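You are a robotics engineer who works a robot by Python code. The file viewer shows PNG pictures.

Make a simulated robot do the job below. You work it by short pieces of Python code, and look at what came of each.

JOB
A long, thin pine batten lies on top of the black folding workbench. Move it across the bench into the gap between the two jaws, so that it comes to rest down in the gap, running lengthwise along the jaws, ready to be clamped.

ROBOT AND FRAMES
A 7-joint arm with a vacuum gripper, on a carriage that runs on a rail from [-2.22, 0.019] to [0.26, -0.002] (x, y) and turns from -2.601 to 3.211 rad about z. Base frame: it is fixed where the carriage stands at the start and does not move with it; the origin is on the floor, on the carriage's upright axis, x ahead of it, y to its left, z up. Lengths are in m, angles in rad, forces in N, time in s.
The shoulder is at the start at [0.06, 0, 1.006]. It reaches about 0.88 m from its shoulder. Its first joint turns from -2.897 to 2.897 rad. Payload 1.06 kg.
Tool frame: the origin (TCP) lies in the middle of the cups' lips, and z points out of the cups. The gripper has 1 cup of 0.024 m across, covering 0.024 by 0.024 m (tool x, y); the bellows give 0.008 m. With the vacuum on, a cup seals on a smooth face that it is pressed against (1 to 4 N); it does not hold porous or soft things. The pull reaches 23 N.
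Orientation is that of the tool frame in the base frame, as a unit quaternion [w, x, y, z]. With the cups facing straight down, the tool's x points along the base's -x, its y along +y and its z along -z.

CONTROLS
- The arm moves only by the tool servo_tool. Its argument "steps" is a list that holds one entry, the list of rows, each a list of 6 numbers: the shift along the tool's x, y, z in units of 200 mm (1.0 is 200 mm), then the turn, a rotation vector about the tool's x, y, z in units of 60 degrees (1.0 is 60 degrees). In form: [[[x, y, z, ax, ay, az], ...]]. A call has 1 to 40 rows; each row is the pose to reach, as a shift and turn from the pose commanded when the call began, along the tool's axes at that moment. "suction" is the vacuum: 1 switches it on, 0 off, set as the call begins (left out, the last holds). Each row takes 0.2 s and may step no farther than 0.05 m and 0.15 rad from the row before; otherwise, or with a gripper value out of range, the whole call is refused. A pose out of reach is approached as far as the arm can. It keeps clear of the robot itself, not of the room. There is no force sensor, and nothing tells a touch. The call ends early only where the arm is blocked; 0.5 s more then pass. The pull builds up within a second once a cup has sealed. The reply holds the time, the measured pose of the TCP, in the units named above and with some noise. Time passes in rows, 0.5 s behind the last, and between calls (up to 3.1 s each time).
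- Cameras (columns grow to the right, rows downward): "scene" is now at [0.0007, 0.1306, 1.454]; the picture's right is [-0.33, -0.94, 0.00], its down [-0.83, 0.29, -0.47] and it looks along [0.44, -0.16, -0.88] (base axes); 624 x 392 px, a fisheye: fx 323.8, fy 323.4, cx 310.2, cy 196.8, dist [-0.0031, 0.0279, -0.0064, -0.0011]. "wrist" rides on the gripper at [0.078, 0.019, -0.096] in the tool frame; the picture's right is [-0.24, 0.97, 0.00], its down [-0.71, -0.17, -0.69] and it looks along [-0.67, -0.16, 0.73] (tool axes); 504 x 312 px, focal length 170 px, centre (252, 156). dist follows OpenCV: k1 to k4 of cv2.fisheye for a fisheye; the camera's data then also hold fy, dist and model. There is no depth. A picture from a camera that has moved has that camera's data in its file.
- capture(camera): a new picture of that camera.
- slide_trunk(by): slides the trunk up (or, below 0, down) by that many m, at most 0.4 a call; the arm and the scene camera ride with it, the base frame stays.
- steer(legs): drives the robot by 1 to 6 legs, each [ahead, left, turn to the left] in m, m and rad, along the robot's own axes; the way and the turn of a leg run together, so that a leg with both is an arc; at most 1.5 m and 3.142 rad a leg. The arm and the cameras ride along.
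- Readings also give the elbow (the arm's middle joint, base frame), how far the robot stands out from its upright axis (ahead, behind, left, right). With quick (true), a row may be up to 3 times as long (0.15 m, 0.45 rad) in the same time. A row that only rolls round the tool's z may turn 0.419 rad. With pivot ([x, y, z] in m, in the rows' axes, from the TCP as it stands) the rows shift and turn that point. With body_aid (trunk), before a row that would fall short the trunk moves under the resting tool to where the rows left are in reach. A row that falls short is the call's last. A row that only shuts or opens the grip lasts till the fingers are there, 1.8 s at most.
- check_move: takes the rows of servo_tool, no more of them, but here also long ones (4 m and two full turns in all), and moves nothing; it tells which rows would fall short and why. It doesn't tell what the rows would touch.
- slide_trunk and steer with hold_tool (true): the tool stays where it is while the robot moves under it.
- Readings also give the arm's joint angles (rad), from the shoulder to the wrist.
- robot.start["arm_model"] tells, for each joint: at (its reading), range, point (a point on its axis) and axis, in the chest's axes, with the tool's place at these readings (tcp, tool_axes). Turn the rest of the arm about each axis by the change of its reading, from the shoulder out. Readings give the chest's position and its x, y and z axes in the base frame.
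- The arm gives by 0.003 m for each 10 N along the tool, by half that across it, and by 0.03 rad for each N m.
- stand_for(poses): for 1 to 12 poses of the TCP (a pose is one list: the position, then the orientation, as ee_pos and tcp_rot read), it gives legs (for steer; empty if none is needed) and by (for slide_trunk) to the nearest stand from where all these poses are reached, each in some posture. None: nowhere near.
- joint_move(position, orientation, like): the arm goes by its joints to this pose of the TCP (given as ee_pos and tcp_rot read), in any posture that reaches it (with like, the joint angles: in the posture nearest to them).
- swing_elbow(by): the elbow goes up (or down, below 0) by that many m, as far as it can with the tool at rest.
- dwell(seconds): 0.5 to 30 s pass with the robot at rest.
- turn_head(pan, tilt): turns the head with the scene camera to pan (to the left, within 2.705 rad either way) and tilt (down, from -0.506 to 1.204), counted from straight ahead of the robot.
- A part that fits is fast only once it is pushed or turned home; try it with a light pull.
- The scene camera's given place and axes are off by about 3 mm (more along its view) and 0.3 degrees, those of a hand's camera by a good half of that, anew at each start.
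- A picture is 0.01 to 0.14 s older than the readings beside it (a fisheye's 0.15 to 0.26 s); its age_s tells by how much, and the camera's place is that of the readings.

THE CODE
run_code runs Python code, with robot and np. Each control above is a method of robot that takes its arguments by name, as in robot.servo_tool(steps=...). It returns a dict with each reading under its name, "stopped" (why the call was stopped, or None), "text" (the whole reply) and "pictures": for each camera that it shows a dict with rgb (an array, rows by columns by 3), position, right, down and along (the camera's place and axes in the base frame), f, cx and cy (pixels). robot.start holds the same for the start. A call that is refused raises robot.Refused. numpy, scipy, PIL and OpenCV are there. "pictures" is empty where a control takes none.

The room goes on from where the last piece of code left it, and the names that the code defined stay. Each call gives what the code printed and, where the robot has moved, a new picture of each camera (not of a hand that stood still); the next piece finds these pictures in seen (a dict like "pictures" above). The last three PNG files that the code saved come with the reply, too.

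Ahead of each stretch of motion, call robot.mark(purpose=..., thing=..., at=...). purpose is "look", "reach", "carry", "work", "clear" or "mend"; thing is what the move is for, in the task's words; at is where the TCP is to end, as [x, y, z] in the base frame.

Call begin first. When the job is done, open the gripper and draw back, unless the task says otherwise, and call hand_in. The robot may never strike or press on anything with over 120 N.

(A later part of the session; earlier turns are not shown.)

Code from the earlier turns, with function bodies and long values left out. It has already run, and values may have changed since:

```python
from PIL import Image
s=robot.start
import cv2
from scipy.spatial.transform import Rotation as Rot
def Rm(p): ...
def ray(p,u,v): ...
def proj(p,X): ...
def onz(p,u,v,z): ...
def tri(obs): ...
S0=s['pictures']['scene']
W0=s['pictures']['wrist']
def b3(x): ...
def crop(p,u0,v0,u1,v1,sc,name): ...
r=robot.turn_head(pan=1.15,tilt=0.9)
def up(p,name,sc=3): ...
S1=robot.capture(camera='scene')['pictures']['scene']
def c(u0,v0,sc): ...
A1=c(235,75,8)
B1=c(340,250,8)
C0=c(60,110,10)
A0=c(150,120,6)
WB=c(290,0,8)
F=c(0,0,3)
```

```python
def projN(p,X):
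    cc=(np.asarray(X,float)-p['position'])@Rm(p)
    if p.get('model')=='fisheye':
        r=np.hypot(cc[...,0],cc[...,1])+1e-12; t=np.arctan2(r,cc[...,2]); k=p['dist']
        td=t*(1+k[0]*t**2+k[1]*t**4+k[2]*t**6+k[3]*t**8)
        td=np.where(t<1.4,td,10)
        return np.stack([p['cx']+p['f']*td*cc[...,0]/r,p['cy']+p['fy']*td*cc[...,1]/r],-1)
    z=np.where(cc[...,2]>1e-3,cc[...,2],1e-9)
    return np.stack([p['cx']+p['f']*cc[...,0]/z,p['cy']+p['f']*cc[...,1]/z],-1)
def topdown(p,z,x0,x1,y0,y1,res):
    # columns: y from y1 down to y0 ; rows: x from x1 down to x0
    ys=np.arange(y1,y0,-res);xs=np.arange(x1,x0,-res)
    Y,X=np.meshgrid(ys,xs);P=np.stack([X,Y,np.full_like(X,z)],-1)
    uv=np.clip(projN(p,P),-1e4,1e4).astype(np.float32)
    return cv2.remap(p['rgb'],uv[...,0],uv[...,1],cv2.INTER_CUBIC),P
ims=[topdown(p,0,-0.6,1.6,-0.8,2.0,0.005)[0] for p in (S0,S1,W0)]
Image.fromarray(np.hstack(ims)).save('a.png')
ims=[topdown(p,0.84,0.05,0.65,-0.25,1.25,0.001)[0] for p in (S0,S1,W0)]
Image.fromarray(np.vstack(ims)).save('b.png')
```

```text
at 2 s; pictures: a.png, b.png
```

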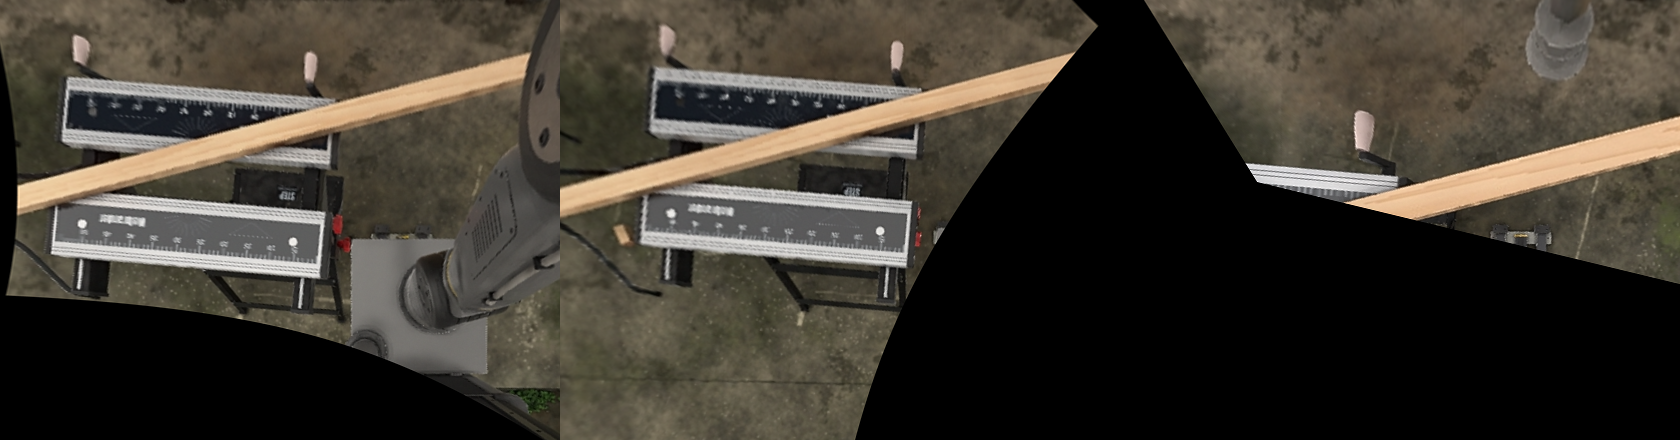

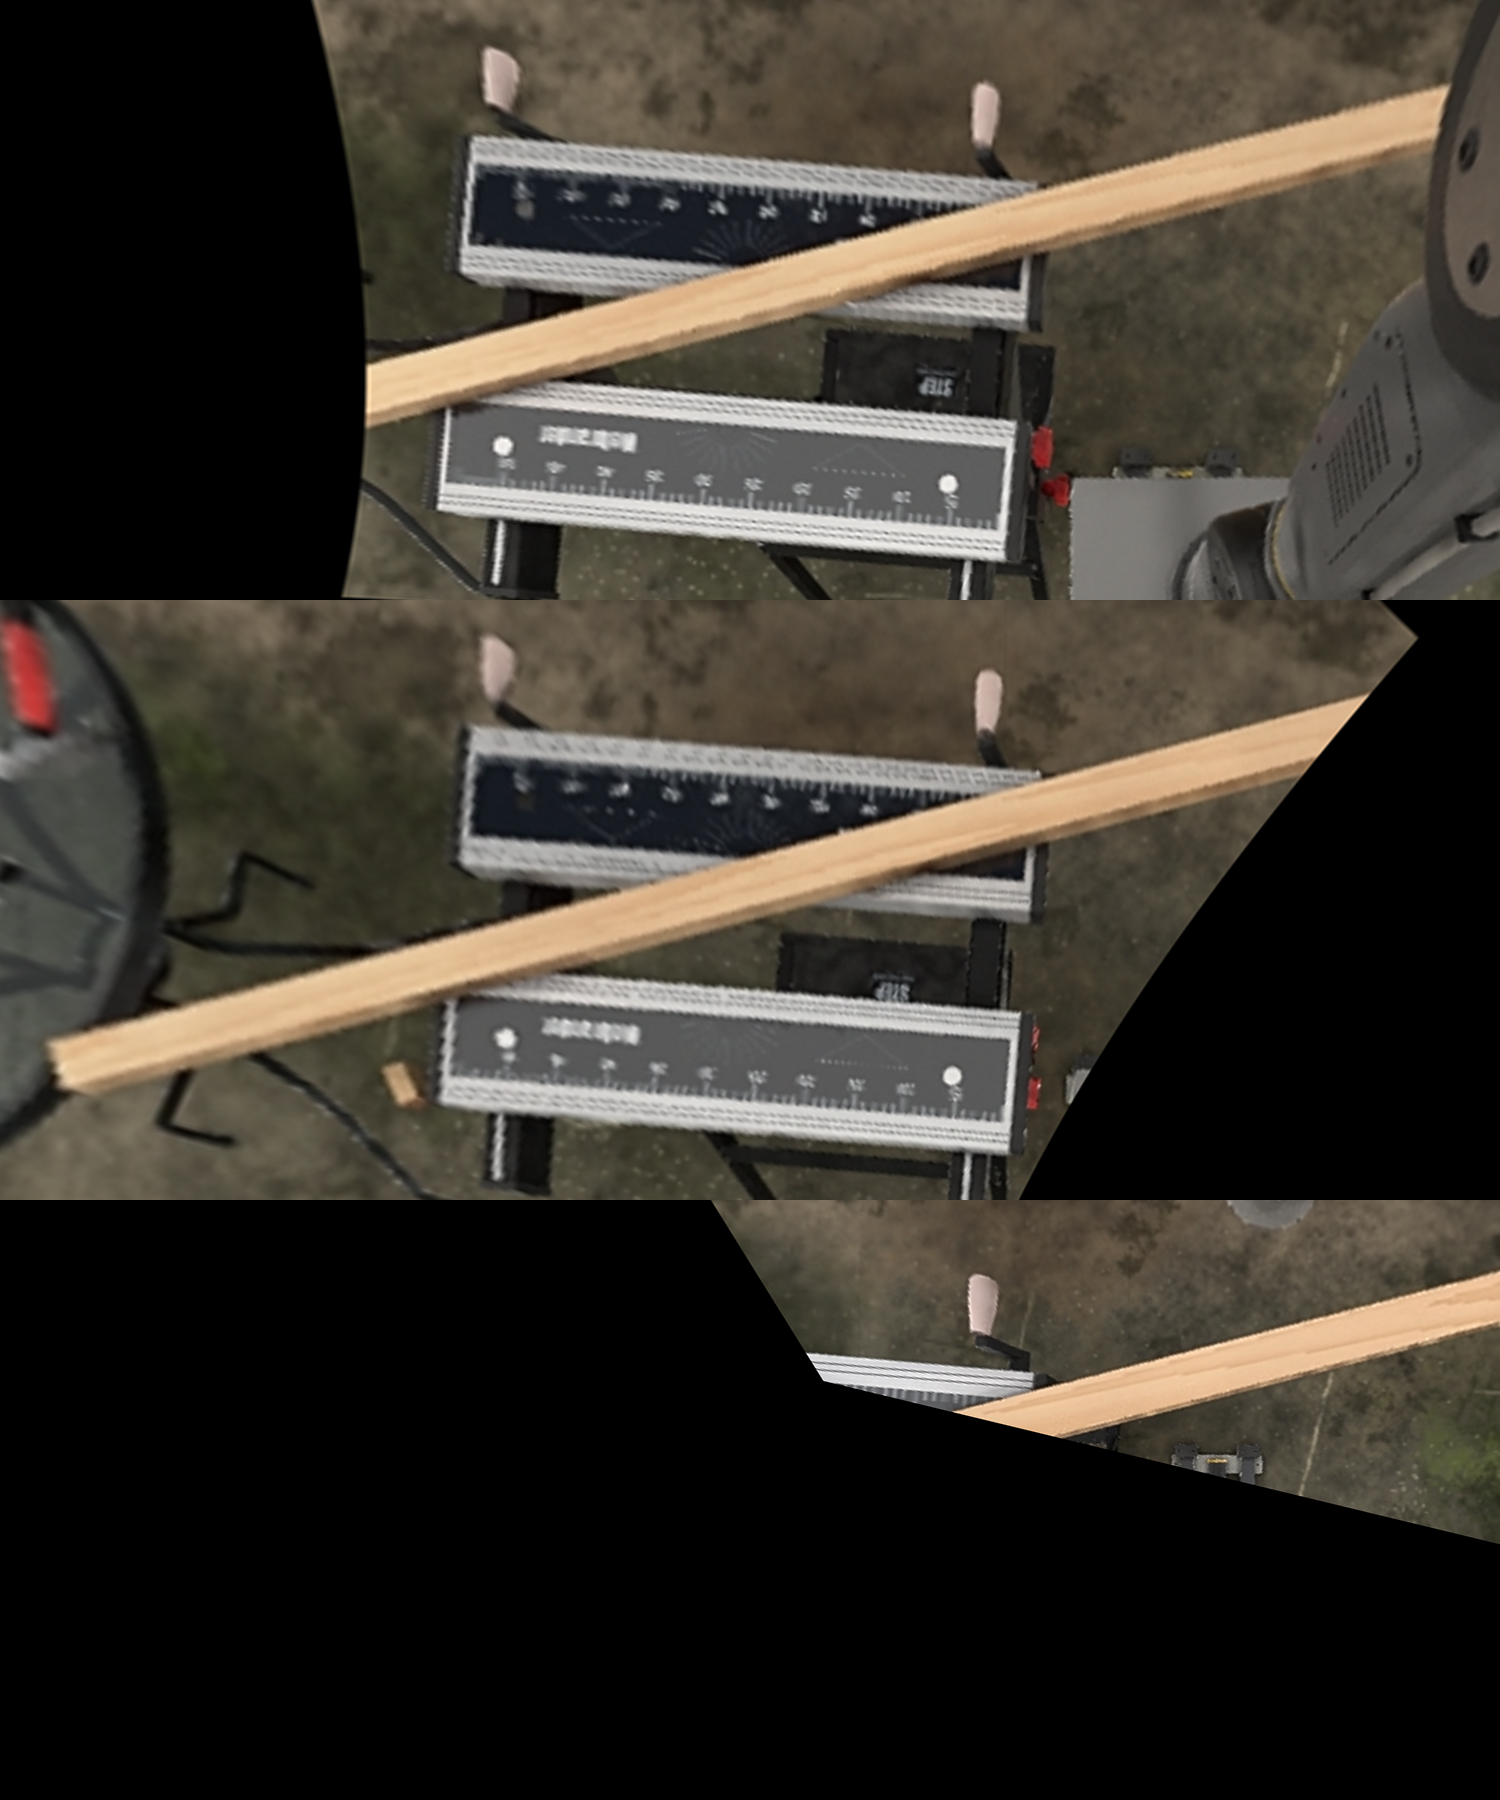

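```python
from scipy.optimize import least_squares
def gray(im,s1=0.8,s2=8):
    g=cv2.cvtColor(im,cv2.COLOR_RGB2GRAY).astype(np.float32)
    g=np.log(g+10)
    return cv2.GaussianBlur(g,(0,0),s1)-cv2.GaussianBlur(g,(0,0),s2)
def match(pa,pb,z,box,res,half,srch,step,thr=0.75,okf=None,s1=1.0,s2=8,ga=None,gb=None):
    qa=ga or pa;qb=gb or pb
    ia,P=topdown(qa,z,*box,res);ib,_=topdown(qb,z,*box,res)
    va=cv2.erode((ia.sum(-1)>0).astype(np.uint8),np.ones((9,9),np.uint8));vb=cv2.erode((ib.sum(-1)>0).astype(np.uint8),np.ones((9,9),np.uint8))
    a=gray(ia,s1,s2);b=gray(ib,s1,s2);out=[];m=half+srch
    for i in range(m,a.shape[0]-m,step):
        for j in range(m,a.shape[1]-m,step):
            if not(va[i-half:i+half+1,j-half:j+half+1].all() and vb[i-m:i+m+1,j-m:j+m+1].all()): continue
            if okf and not okf(P[i,j],ia[i-half:i+half+1,j-half:j+half+1]): continue
            R=cv2.matchTemplate(b[i-m:i+m+1,j-m:j+m+1],a[i-half:i+half+1,j-half:j+half+1],cv2.TM_CCOEFF_NORMED)
            _,mx,_,(x,y)=cv2.minMaxLoc(R)
            if mx<thr or x in(0,2*srch) or y in(0,2*srch): continue
            H=np.array([[R[y,x+1]-2*mx+R[y,x-1],(R[y+1,x+1]+R[y-1,x-1]-R[y+1,x-1]-R[y-1,x+1])/4],[0,R[y+1,x]-2*mx+R[y-1,x]]]);H[1,0]=H[0,1]
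            ev=np.linalg.eigvalsh(-H)
            if ev[0]<0.15*ev[1] or ev[0]<=0: continue
            d=-np.linalg.solve(H,[(R[y,x+1]-R[y,x-1])/2,(R[y+1,x]-R[y-1,x])/2])
            if np.abs(d).max()>1: continue
            Xa=P[i,j];Xb=Xa+np.array([-(y+d[1]-srch)*res,-(x+d[0]-srch)*res,0])
            out.append((projN(qa,Xa),projN(qb,Xb),Xa,Xb,mx))
    return out
def floorok(X,patch):
    g=patch.astype(float).mean(-1)
    return g.max()<165 and g.min()>28
fl={}
box=(-0.8,2.0,-1.5,2.2)
for na,pa,nb,pb in [('S0',S0,'S1',S1),('S0',S0,'W0',W0),('S1',S1,'W0',W0)]:
    fl[na,nb]=match(pa,pb,0,box,0.005,16,10,14,0.7,floorok)
    print(na,nb,len(fl[na,nb]))
    for o in fl[na,nb][::4]: print('   ',o[2][:2],(o[3]-o[2])[:2],round(o[4],2))
```

```text
S0 S1 203
    [1.87 1.65] [0.0324 0.0177] 0.87
    [1.87 0.74] [0.0342 0.0017] 0.98
    [1.87 0.46] [ 0.0355 -0.0025] 0.98
    [1.87 0.18] [ 0.036  -0.0072] 0.97
    [ 1.87 -0.1 ] [ 0.0379 -0.011 ] 0.97
    [1.8  0.74] [0.0324 0.0009] 0.98
    [1.8  0.46] [ 0.0347 -0.0026] 0.98
    [1.8  0.18] [ 0.0348 -0.0071] 0.99
    [1.73 1.93] [0.0243 0.0113] 0.91
    [1.73 0.81] [0.0311 0.002 ] 0.98
    [1.73 0.53] [ 0.0333 -0.0027] 0.97
    [1.73 0.18] [ 0.0346 -0.007 ] 0.98
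    [ 1.73 -0.1 ] [ 0.0362 -0.0114] 0.97
    [1.66 1.79] [0.0253 0.0103] 0.92
    [1.66 1.51] [0.0256 0.0084] 0.98
    [1.66 0.74] [0.0262 0.003 ] 0.96
    [1.66 0.32] [ 0.0304 -0.0043] 0.96
    [1.66 0.04] [ 0.03   -0.0092] 0.96
    [ 1.66 -0.24] [ 0.0368 -0.0084] 0.76
    [1.59 1.65] [0.024 0.008] 0.98
    [1.59 0.95] [0.0258 0.0027] 0.88
    [1.59 0.67] [0.0278 0.0001] 0.94
    [1.59 0.39] [ 0.0302 -0.0037] 0.97
    [1.59 0.11] [ 0.0295 -0.0086] 0.96
    [ 1.59 -0.17] [ 0.0306 -0.0133] 0.9
    [1.52 1.72] [0.022  0.0088] 0.97
    [1.52 1.44] [0.0301 0.0069] 0.75
    [1.52 0.88] [0.0258 0.0009] 0.99
    [1.52 0.6 ] [ 0.0271 -0.0014] 0.95
    [1.52 0.32] [ 0.0292 -0.0049] 0.97
    [1.52 0.04] [ 0.0303 -0.009 ] 0.98
    [ 1.52 -0.24] [ 0.0308 -0.0128] 0.97
    [1.45 1.72] [0.023  0.0067] 0.77
    [1.45 1.09] [0.0236 0.0029] 0.98
    [1.45 0.81] [0.0256 0.0007] 0.98
    [1.45 0.53] [ 0.0259 -0.0042] 0.89
    [1.45 0.11] [ 0.028  -0.0078] 0.96
    [ 1.45 -0.17] [ 0.0295 -0.0121] 0.99
    [1.38 1.86] [0.0176 0.0086] 0.89
    [1.38 1.23] [0.0211 0.003 ] 0.98
    [1.38 0.95] [0.023  0.0018] 0.98
    [1.38 0.67] [ 0.0244 -0.0015] 0.97
    [1.38 0.04] [ 0.0271 -0.0086] 0.96
    [ 1.38 -0.24] [ 0.0277 -0.0131] 0.98
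    [1.31 1.72] [0.0183 0.0007] 0.71
    [1.31 1.09] [0.025  0.0016] 0.91
    [1.31 0.81] [ 0.0249 -0.0019] 0.83
    [1.31 0.18] [ 0.0248 -0.0068] 0.95
    [ 1.31 -0.1 ] [ 0.0252 -0.0102] 0.98
    [1.24 0.11] [ 0.0227 -0.0092] 0.98
    [0.89 0.11] [ 0.0216 -0.0151] 0.86
S0 W0 163
    [1.87 1.65] [0.0401 0.038 ] 0.82
    [1.87 0.74] [0.0359 0.0119] 0.97
    [1.87 0.46] [0.033  0.0061] 0.98
    [1.87 0.18] [0.0314 0.0015] 0.97
    [1.8  1.65] [0.0401 0.0369] 0.94
    [1.8  0.67] [0.0317 0.0089] 0.97
    [1.8  0.39] [0.0302 0.0052] 0.97
    [1.8  0.11] [0.0278 0.0015] 0.96
    [1.73 0.88] [0.0338 0.0126] 0.97
    [1.73 0.6 ] [0.0303 0.0086] 0.96
    [1.73 0.32] [0.0288 0.0037] 0.98
    [ 1.73 -0.03] [0.0267 0.0018] 0.92
    [1.66 0.95] [0.0317 0.0143] 0.75
    [1.66 0.67] [0.0295 0.0107] 0.96
    [1.66 0.32] [0.0277 0.0042] 0.95
    [1.66 0.04] [0.025  0.0018] 0.94
    [1.59 1.44] [0.0338 0.0229] 0.97
    [1.59 0.81] [0.0286 0.0115] 0.96
    [1.59 0.53] [0.0287 0.0076] 0.97
    [1.59 0.25] [0.0283 0.0054] 0.96
    [ 1.59 -0.03] [0.0243 0.0072] 0.76
    [1.52 1.37] [0.0318 0.0209] 0.97
    [1.52 0.81] [0.029  0.0116] 0.98
    [1.52 0.53] [0.0281 0.0075] 0.96
    [1.52 0.25] [0.0269 0.0043] 0.94
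    [1.45 1.44] [0.0302 0.0226] 0.96
    [1.45 1.16] [0.0286 0.0162] 0.98
    [1.45 0.88] [0.0275 0.0124] 0.98
    [1.45 0.6 ] [0.0258 0.008 ] 0.97
    [1.45 0.32] [0.0241 0.0041] 0.96
    [1.45 0.04] [0.0215 0.0031] 0.79
    [1.38 1.44] [0.0286 0.0228] 0.93
    [1.38 1.16] [0.0266 0.016 ] 0.99
    [1.38 0.88] [0.0263 0.012 ] 0.96
    [1.38 0.6 ] [0.0236 0.0073] 0.91
    [1.38 0.11] [0.021  0.0025] 0.96
    [1.31 1.23] [0.0265 0.0173] 0.97
    [1.31 0.95] [0.0252 0.0129] 0.97
    [1.31 0.67] [0.024  0.0085] 0.98
    [1.31 0.18] [0.0205 0.0027] 0.98
    [1.24 0.18] [0.0204 0.0035] 0.81
S1 W0 148
    [1.87 1.65] [0.0089 0.0251] 0.86
    [1.87 0.74] [0.0009 0.0101] 0.98
    [1.87 0.46] [-0.003   0.0086] 0.97
    [1.87 0.18] [-0.0053  0.0101] 0.98
    [ 1.87 -0.1 ] [-0.0094  0.0165] 0.7
    [1.8  0.74] [0.0001 0.0109] 0.98
    [1.8  0.46] [-0.0037  0.0089] 0.96
    [1.8  0.18] [-0.0064  0.0104] 0.98
    [1.73 1.65] [0.0106 0.022 ] 0.97
    [1.73 0.74] [0.0002 0.0101] 0.98
    [1.73 0.46] [-0.004  0.009] 0.97
    [1.73 0.18] [-0.0066  0.0097] 0.98
    [1.66 1.65] [0.0107 0.0194] 0.97
    [1.66 0.88] [0.0014 0.0101] 0.94
    [1.66 0.6 ] [0.0008 0.0102] 0.92
    [1.66 0.32] [-0.0023  0.0087] 0.95
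    [1.66 0.04] [-0.005   0.0105] 0.96
    [1.59 1.51] [0.0088 0.0165] 0.95
    [1.59 0.95] [0.0026 0.0108] 0.95
    [1.59 0.67] [0.0016 0.0098] 0.93
    [1.59 0.39] [-0.0026  0.0086] 0.96
    [1.59 0.11] [-0.0052  0.0106] 0.95
    [1.52 1.3 ] [0.0069 0.0146] 0.96
    [1.52 1.02] [0.0041 0.0127] 0.98
    [1.52 0.74] [0.0017 0.0102] 0.99
    [1.52 0.46] [-0.0009  0.0095] 0.98
    [1.52 0.18] [-0.0051  0.01  ] 0.98
    [1.45 1.3 ] [0.0066 0.0147] 0.97
    [1.45 1.02] [0.0038 0.0123] 0.98
    [1.45 0.74] [0.001  0.0105] 0.98
    [1.45 0.46] [-0.0021  0.0112] 0.81
    [ 1.45 -0.38] [-0.0129  0.0087] 0.73
    [1.38 1.16] [0.0058 0.0139] 0.99
    [1.38 0.88] [0.0022 0.0122] 0.96
    [1.38 0.6 ] [-0.0008  0.01  ] 0.99
    [1.38 0.11] [-0.0051  0.0104] 0.99
    [1.31 0.46] [-0.0045  0.0112] 0.81
at 2 s; pictures: none, as the robot has not moved
```

```python
def injaw(X,patch=None):
    # jaw frame approx
    yy=X[1]; xx=X[0]-0.085*(yy-0.23)
    if not 0.25<yy<0.77: return False
    bat=0.395-0.26*(yy-0.327)
    if abs(X[0]-bat)<0.075: return False
    return 0.12<xx<0.21 or 0.37<xx<0.46
jw={('S0','S1'):match(S0,S1,0.84,(0.05,0.6,0.15,0.85),0.001,20,16,16,0.7,injaw,1.2,10)}
print(len(jw['S0','S1']))
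PIC={'S0':S0,'S1':S1,'W0':W0}
def corr(p,x):
    e=x[:6] if p.get('model')=='fisheye' else x[6:12]
    q=dict(p);R=Rm(p);q['position']=p['position']+R@e[:3];R2=R@Rot.from_rotvec(e[3:6]).as_matrix()
    q['right'],q['down'],q['along']=R2.T
    return q
def rayN(p,uv):
    uv=np.atleast_2d(uv)
    if p.get('model')=='fisheye':
        xd=(uv-[p['cx'],p['cy']])/[p['f'],p['fy']];td=np.linalg.norm(xd,axis=1);k=p['dist'];t=td.copy()
        for _ in range(8):
            t-=(t*(1+k[0]*t**2+k[1]*t**4+k[2]*t**6+k[3]*t**8)-td)/(1+3*k[0]*t**2+5*k[1]*t**4+7*k[2]*t**6+9*k[3]*t**8)
        d=np.c_[xd/td[:,None]*np.sin(t)[:,None],np.cos(t)]
    else: d=np.c_[(uv-[p['cx'],p['cy']])/p['f'],np.ones(len(uv))]
    d=d@Rm(p).T
    return d/np.linalg.norm(d,axis=1)[:,None]
def onzN(p,uv,z):
    d=rayN(p,uv);return p['position']+d*((z-p['position'][2])/d[:,2])[:,None]
crop(S0,262,30,298,72,24,'a.png');crop(W0,228,124,278,204,14,'b.png')
```

```text
191
at 2 s; pictures: a.png, b.png
```

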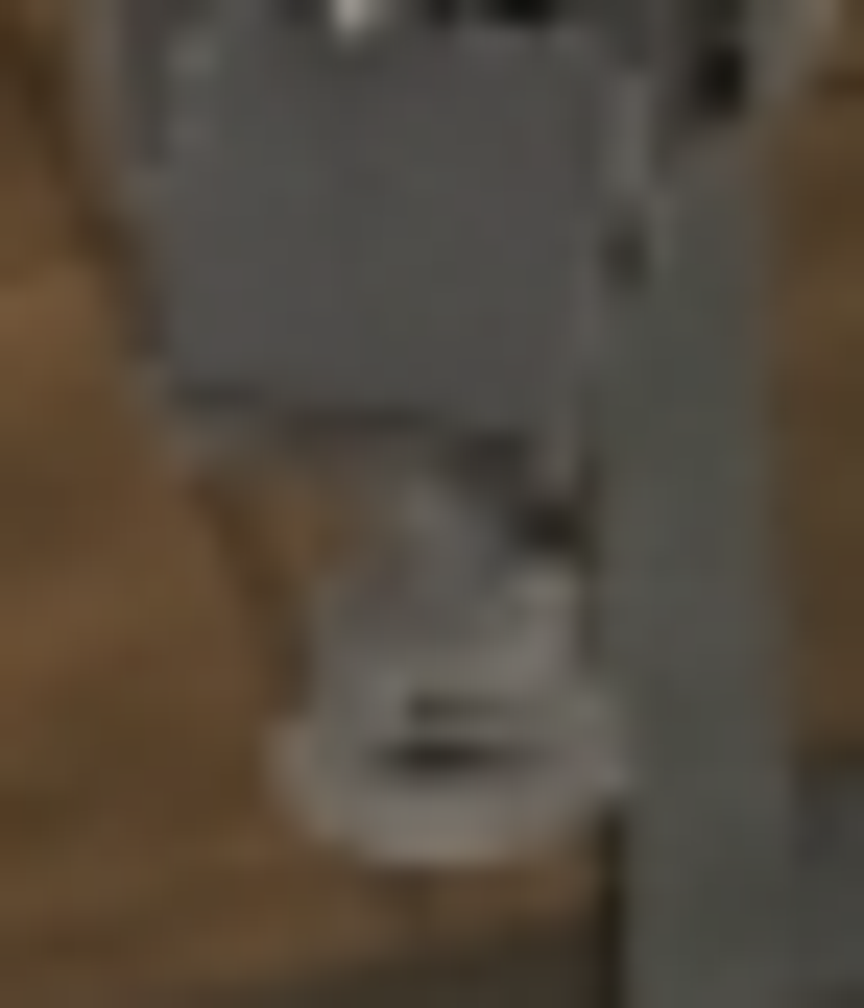

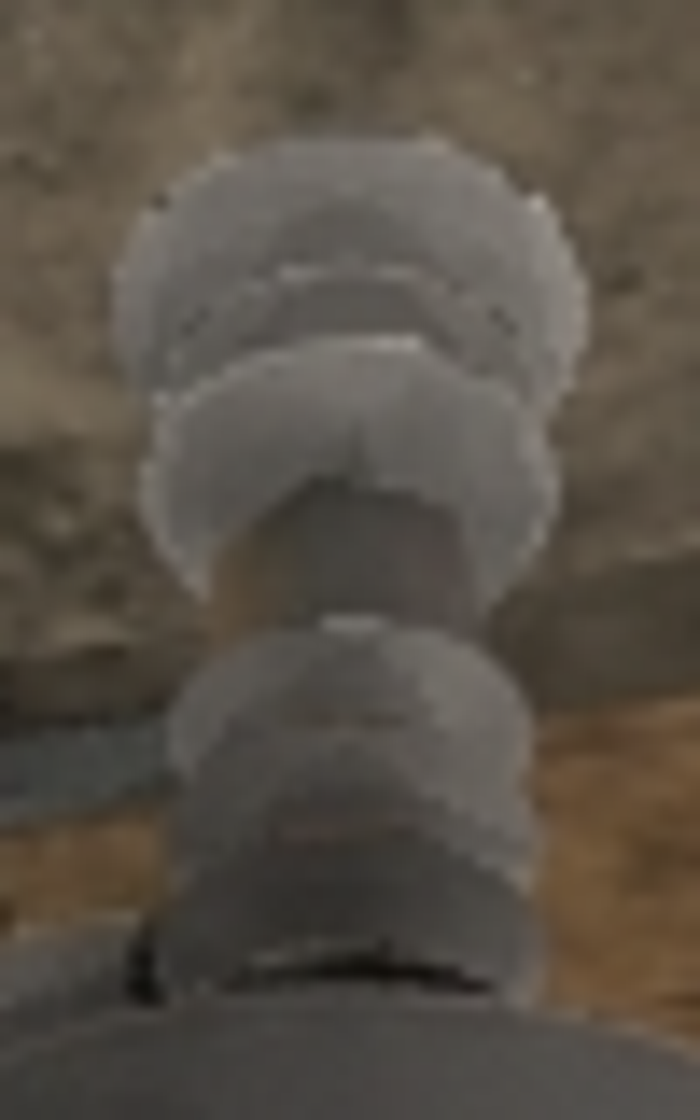

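```python
def qR(q): return Rot.from_quat([q[1],q[2],q[3],q[0]])
R0=qR(s['tcp_rot']);T0=np.array(s['ee_pos'])
known=[('S0',T0,(280.3,60.96),0.7),('W0',T0+R0.apply([0.012*0.971,0.012*0.237,0]),(252.6,133.3),1.0)]
free=[[('S0',A0(228,122)),('W0',WB(685,712)),('S1',B1(1503,118))]]
jawpts=[[('S0',A0(372,270)),('W0',WB(545,350)),('S1',B1(1408,402))]]
def pk(d,f=lambda o:True):
    return {k:(np.array([o[0] for o in v if f(o)]),np.array([o[1] for o in v if f(o)])) for k,v in d.items() if any(f(o) for o in v)}
def solve(extra=None,nx=0,x0=None,verbose=True):
    FL=pk(fl,lambda o:o[2][0]<1.56);JW=pk(jw)
    names=list(PIC)
    def cams(x):
        C={}
        for i,n in enumerate(names):
            q=corr(PIC[n],x);e=x[14+nx+6*i:14+nx+6*i+6]
            q['position']=q['position']+e[:3];R2=Rot.from_rotvec(e[3:]).as_matrix()@Rm(q);q['right'],q['down'],q['along']=R2.T
            C[n]=q
        return C
    def res(x):
        C=cams(x);r=[x[:2]/0.003,x[2:3]/0.005,x[3:6]/0.005,x[6:8]/0.0018,x[8:9]/0.003,x[9:12]/0.003,x[12:13]/0.003]
        e=x[14+nx:].reshape(-1,6);r+=[e[:,:3].ravel()/0.0005,e[:,3:].ravel()/0.001]
        for D,z in((FL,x[12]),(JW,x[13])):
            for (a,b),(ua,ub) in D.items():
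                w=min(1,np.sqrt(25/len(ua)))
                r.append(((projN(C[b],onzN(C[a],ua,z))-ub)/0.3*w).ravel())
        for n,X,uv,sg in known: r.append((projN(C[n],X)-uv)/sg)
        for ob in jawpts:
            X=np.mean([onzN(C[n],uv,x[13])[0] for n,uv in ob],0)
            for n,uv in ob: r.append((projN(C[n],X)-uv)/0.7)
        if extra: r.append(extra(C,x))
        return np.concatenate(r)
    xi=np.zeros(14+nx+6*len(names));xi[13]=0.84
    if x0 is not None: xi[14:14+nx]=x0
    so=least_squares(res,xi,loss='soft_l1',x_scale=0.003)
    sd=np.sqrt(np.diag(np.linalg.inv(so.jac.T@so.jac)))
    if verbose: print('cost',so.cost,len(so.fun));print(so.x[:14+nx]);print(sd[:14+nx]);print(so.x[14+nx:].reshape(-1,6))
    return so.x,cams(so.x)
x,C=solve()
for n,X,uv,sg in known: print(n,projN(C[n],X)-uv)
print('handle',tri([(C[n],*uv) for n,uv in free[0]]))
print('corner',tri([(C[n],*uv) for n,uv in jawpts[0]]))
for th in (0.015,0.02,0.025):
    zz=x[13]+th
    e=np.array([onz(C['S1'],*A1(110,152),zz),onz(C['S1'],*A1(200,113),zz),onz(C['W0'],*C0(172,537),zz),onz(C['W0'],*C0(335,632),zz)])
    print(e, np.linalg.norm(e[0]-e[1]),np.linalg.norm(e[2]-e[3]),np.linalg.norm(e[0]+e[1]-e[2]-e[3])/2,np.mean(e,0))
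```

```text
cost 42.79761063492362 919
[-0.0005 -0.0022  0.0025  0.0042 -0.0034  0.0035 -0.0001 -0.001   0.0037
  0.0008  0.0005 -0.0014  0.0008  0.8363]
[0.0006 0.0011 0.0017 0.0011 0.0014 0.0019 0.0008 0.0008 0.0023 0.0016
 0.0019 0.0018 0.0031 0.0035]
[[ 0.     -0.0001  0.0008  0.0004 -0.      0.001 ]
 [-0.      0.0001 -0.0007  0.0002 -0.0001 -0.0012]
 [-0.     -0.     -0.0001 -0.      0.0001  0.0001]]
S0 [-0.447   0.2999]
W0 [-0.238  -0.0165]
handle (array([0.5731, 0.2657, 0.8403]), [array([-0.6,  0.8]), array([0.1, 0.6]), array([0.6, 0.7])])
corner (array([0.4786, 0.2165, 0.8362]), [array([-0.4, -0. ]), array([-0.4, -0.1]), array([0.1, 0.1])])
[[ 0.1615  1.1849  0.8513]
 [ 0.2068  1.1969  0.8513]
 [ 0.5987 -0.5246  0.8513]
 [ 0.6437 -0.5144  0.8513]] 0.046839404012468604 0.04614672418362081 1.7653617658789793 [0.4027 0.3357 0.8513]
[[ 0.16    1.1771  0.8563]
 [ 0.2049  1.189   0.8563]
 [ 0.5955 -0.5163  0.8563]
 [ 0.6398 -0.5062  0.8563]] 0.046458145035622254 0.045473585848574555 1.7492613928408147 [0.4    0.3359 0.8563]
[[ 0.1584  1.1692  0.8613]
 [ 0.203   1.1811  0.8613]
 [ 0.5922 -0.5079  0.8613]
 [ 0.6359 -0.498   0.8613]] 0.046076886058776065 0.04480044751352827 1.733163879596365 [0.3974 0.3361 0.8613]
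at 2 s; pictures: none, as the robot has not moved
```

```python
c1=C['S1'];c0=C['S0'];zb=x[13]
feet=[onz(c1,*F(*uv),0) for uv in [(742,563),(738,375),(996,353)]]
print('feet',np.array(feet),(feet[0]+feet[2])/2)
rim=[(622,205),(640,243),(700,273),(850,290),(950,277),(1040,247),(1090,207),(1106,165),(1085,125)]
for z in (0.65,0.7,0.75,0.8):
    P=np.array([onz(c1,*F(*uv),z)[:2] for uv in rim]);A=np.c_[2*P,np.ones(len(P))];so=np.linalg.lstsq(A,(P**2).sum(1),rcond=None)[0]
    print(z,so[:2],np.sqrt(so[2]+so[:2]@so[:2]))
for n,p,uv in [('nearjaw inner near',c1,B1(738,782)),('nearjaw inner near S0',c0,A0(447,846)),('nearjaw outer near',c1,B1(232,1012)),('nearjaw outer far',c1,A1(378,715)),('farjaw inner near',c1,B1(1058,612)),('farjaw inner near S0',c0,A0(408,575)),('farjaw inner far',c1,A1(1025,560)),('farjaw outer far',c1,A1(1338,487)),('farjaw outer near',c1,B1(1408,402))]:
    print('  ',n,onz(p,*uv,zb))
print('farjaw inner bottom', [onz(c1,*B1(1022,637),zb-d) for d in (0.02,0.025,0.03)])
for z in (0.80,0.82,0.84): print('plate',z,onz(c0,*F(780,836),z),onz(c0,*F(1085,738),z),onz(c0,*F(1340,1080),z))
im,P=topdown(c1,zb,0.05,0.6,0.1,0.95,0.0005);Image.fromarray(im).save('a.png')
Rg=R0*Rot.identity()
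def yawq(a):
    q=(Rot.from_euler('z',a)*Rot.from_quat([0,1,0,0])).as_quat();return [q[3],q[0],q[1],q[2]]
print(robot.stand_for(poses=[[0.4,0.336,0.856]+yawq(0.5),[0.315,0.49,0.83]+yawq(0.16)]))
```

```text
feet [[0.1266 1.5229 0.    ]
 [0.2895 2.1147 0.    ]
 [0.8977 1.9239 0.    ]] [0.5122 1.7234 0.    ]
0.65 [0.5426 1.8359] 0.46283190934809804
0.7 [0.5076 1.7371] 0.4344557318008122
0.75 [0.4726 1.6383] 0.4060795542535227
0.8 [0.4375 1.5395] 0.37770337670623216
   nearjaw inner near [0.2378 0.2364 0.8363]
   nearjaw inner near S0 [0.2374 0.2365 0.8363]
   nearjaw outer near [0.0983 0.2478 0.8363]
   nearjaw outer far [0.1508 0.8223 0.8363]
   farjaw inner near [0.3414 0.228  0.8363]
   farjaw inner near S0 [0.3415 0.2273 0.8363]
   farjaw inner far [0.3936 0.8005 0.8363]
   farjaw outer far [0.5294 0.79   0.8363]
   farjaw outer near [0.4784 0.2168 0.8363]
farjaw inner bottom [array([0.3394, 0.228 , 0.8163]), array([0.3423, 0.228 , 0.8113]), array([0.3451, 0.228 , 0.8063])]
plate 0.8 [0.1901 0.1795 0.8   ] [ 0.1871 -0.047   0.8   ] [-0.1103 -0.119   0.8   ]
plate 0.82 [0.1844 0.178  0.82  ] [ 0.1815 -0.0416  0.82  ] [-0.1068 -0.1114  0.82  ]
plate 0.84 [0.1787 0.1765 0.84  ] [ 0.1759 -0.0361  0.84  ] [-0.1033 -0.1037  0.84  ]
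{'stopped': None, 'text': 'legs: []\nby: 0.0', 'legs': [], 'by': 0.0, 'pictures': {}}
at 2 s; pictures: scene, wrist, a.png
```

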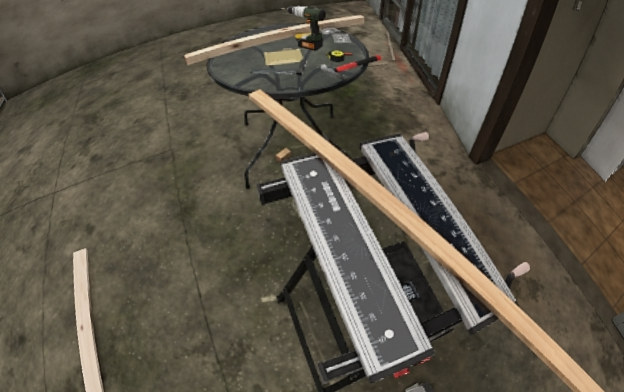

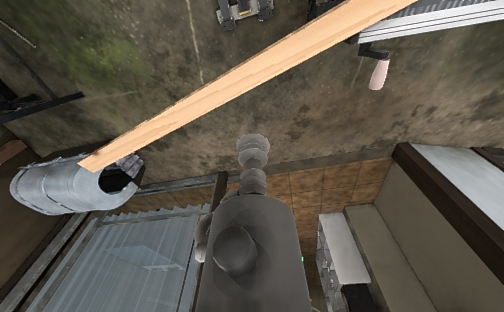

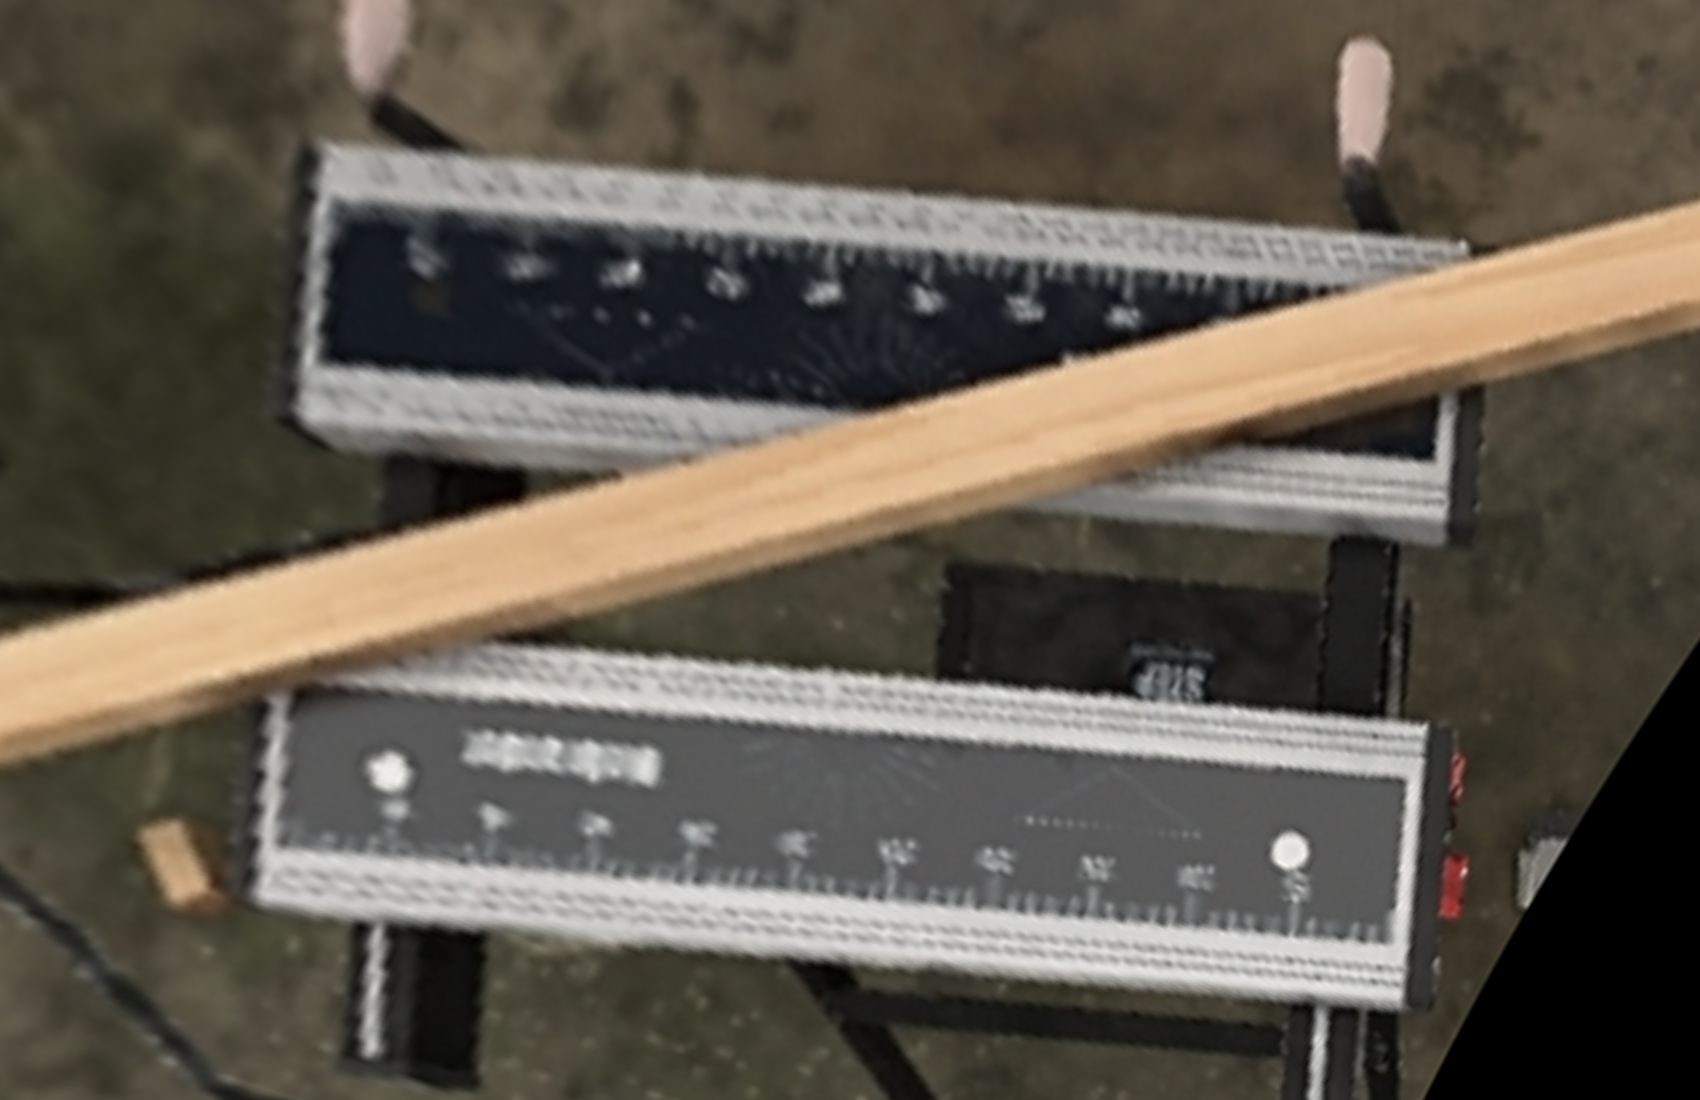

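```python
DOWN=Rot.from_quat([0,1,0,0])
def Ryaw(a): return Rot.from_euler('z',a)*DOWN
cmd={'p':T0.copy(),'R':R0}
def rows_of(poses):
    Ri=cmd['R'].inv()
    return [list(map(float,np.r_[Ri.apply(p-cmd['p'])/0.2,(Ri*R).as_rotvec()/(np.pi/3)])) for p,R in poses]
def go(poses,**kw):
    r=robot.servo_tool(steps=[rows_of(poses)],**kw)
    cmd['p'],cmd['R']=poses[-1][0].copy(),poses[-1][1]
    print(r['text']);print('stopped',r['stopped'],'cmd',cmd['p'])
    return r
def ease(n):
    t=np.arange(1,n+1)/n;return (1-np.cos(np.pi*t))/2
def bez(P,t):
    P=[np.array(p,float) for p in P]
    while len(P)>1: P=[a+(b-a)*t for a,b in zip(P[:-1],P[1:])]
    return P[0]
PSI=np.radians(65)
hov=np.array([0.400,0.336,0.935])
yaw0=(R0*DOWN.inv()).as_rotvec()[2]
poses=[(bez([T0,[0.41,0.30,1.07],hov],t),Ryaw(yaw0+(PSI-yaw0)*t)) for t in ease(14)]
print(np.max([np.linalg.norm(a[0]-b[0]) for a,b in zip(poses[:-1],poses[1:])]))
ck=robot.check_move(steps=[rows_of(poses+[(np.array([0.4,0.336,0.85]),Ryaw(PSI)),(np.array([0.4,0.336,0.89]),Ryaw(PSI)),(np.array([0.315,0.51,0.89]),Ryaw(PSI-0.344)),(np.array([0.315,0.51,0.825]),Ryaw(PSI-0.344))])])
print(ck['text'])
```

```text
0.04330277393714281
every row is in reach
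at 2 s; pictures: scene, wrist
```

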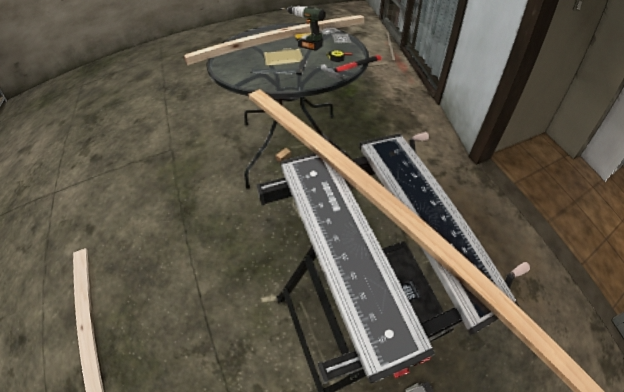

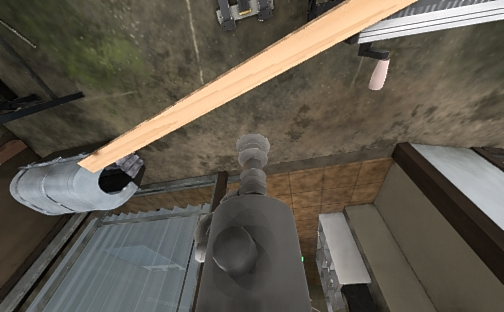

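```python
def avg(cam,n=5):
    ps=[robot.capture(camera=cam)['pictures'][cam] for _ in range(n)]
    q=dict(ps[-1]);q['rgb']=np.mean([p['rgb'] for p in ps],0).round().astype(np.uint8)
    for k in('position','right','down','along'): q[k]=np.mean([p[k] for p in ps],0)
    return q
S1a=avg('scene');W0a=avg('wrist')
print(S1a['position'],W0a['position'],W0a['along'])
robot.mark(purpose="reach",thing="pine batten",at=[0.400,0.336,0.856])
r=go(poses,suction=0)
S2=avg('scene');W2=avg('wrist');r2=r
up(S2,'a.png');up(W2,'b.png')
```

```text
[-0.0293  0.2208  1.4668] [0.3748 0.0486 1.1975] [ 0.6656 -0.16   -0.7289]
time_s: 5.1
ee_pos: [0.4001, 0.3349, 0.9345]
tcp_rot: [-0.002, -0.537, 0.843, -0.001]
joint angles: [-0.602, 0.426, 0.218, 1.738, -0.108, 0.991, -0.274]
elbow: [0.1958, 0.1033, 1.2934]
joints allow a turn about the tool's z of: [4.189, -3.316]
trunk travel left (down, up): [-0.413, 0.177]
robot x, y, heading: [-0.0015, 0.0024, -0.004]
stands out: [0.471, 2.431, 0.392, 0.219]
chest position: [0.0005, 0.0012, 1.0047]
chest axes: [[1.0, 0.0, 0.0], [0.0, 1.0, 0.0], [0.0, 0.0, 1.0]]
head pan, tilt: [1.152, 0.901]
stopped None cmd [0.4   0.336 0.935]
at 5 s; pictures: scene, wrist, a.png, b.png
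```

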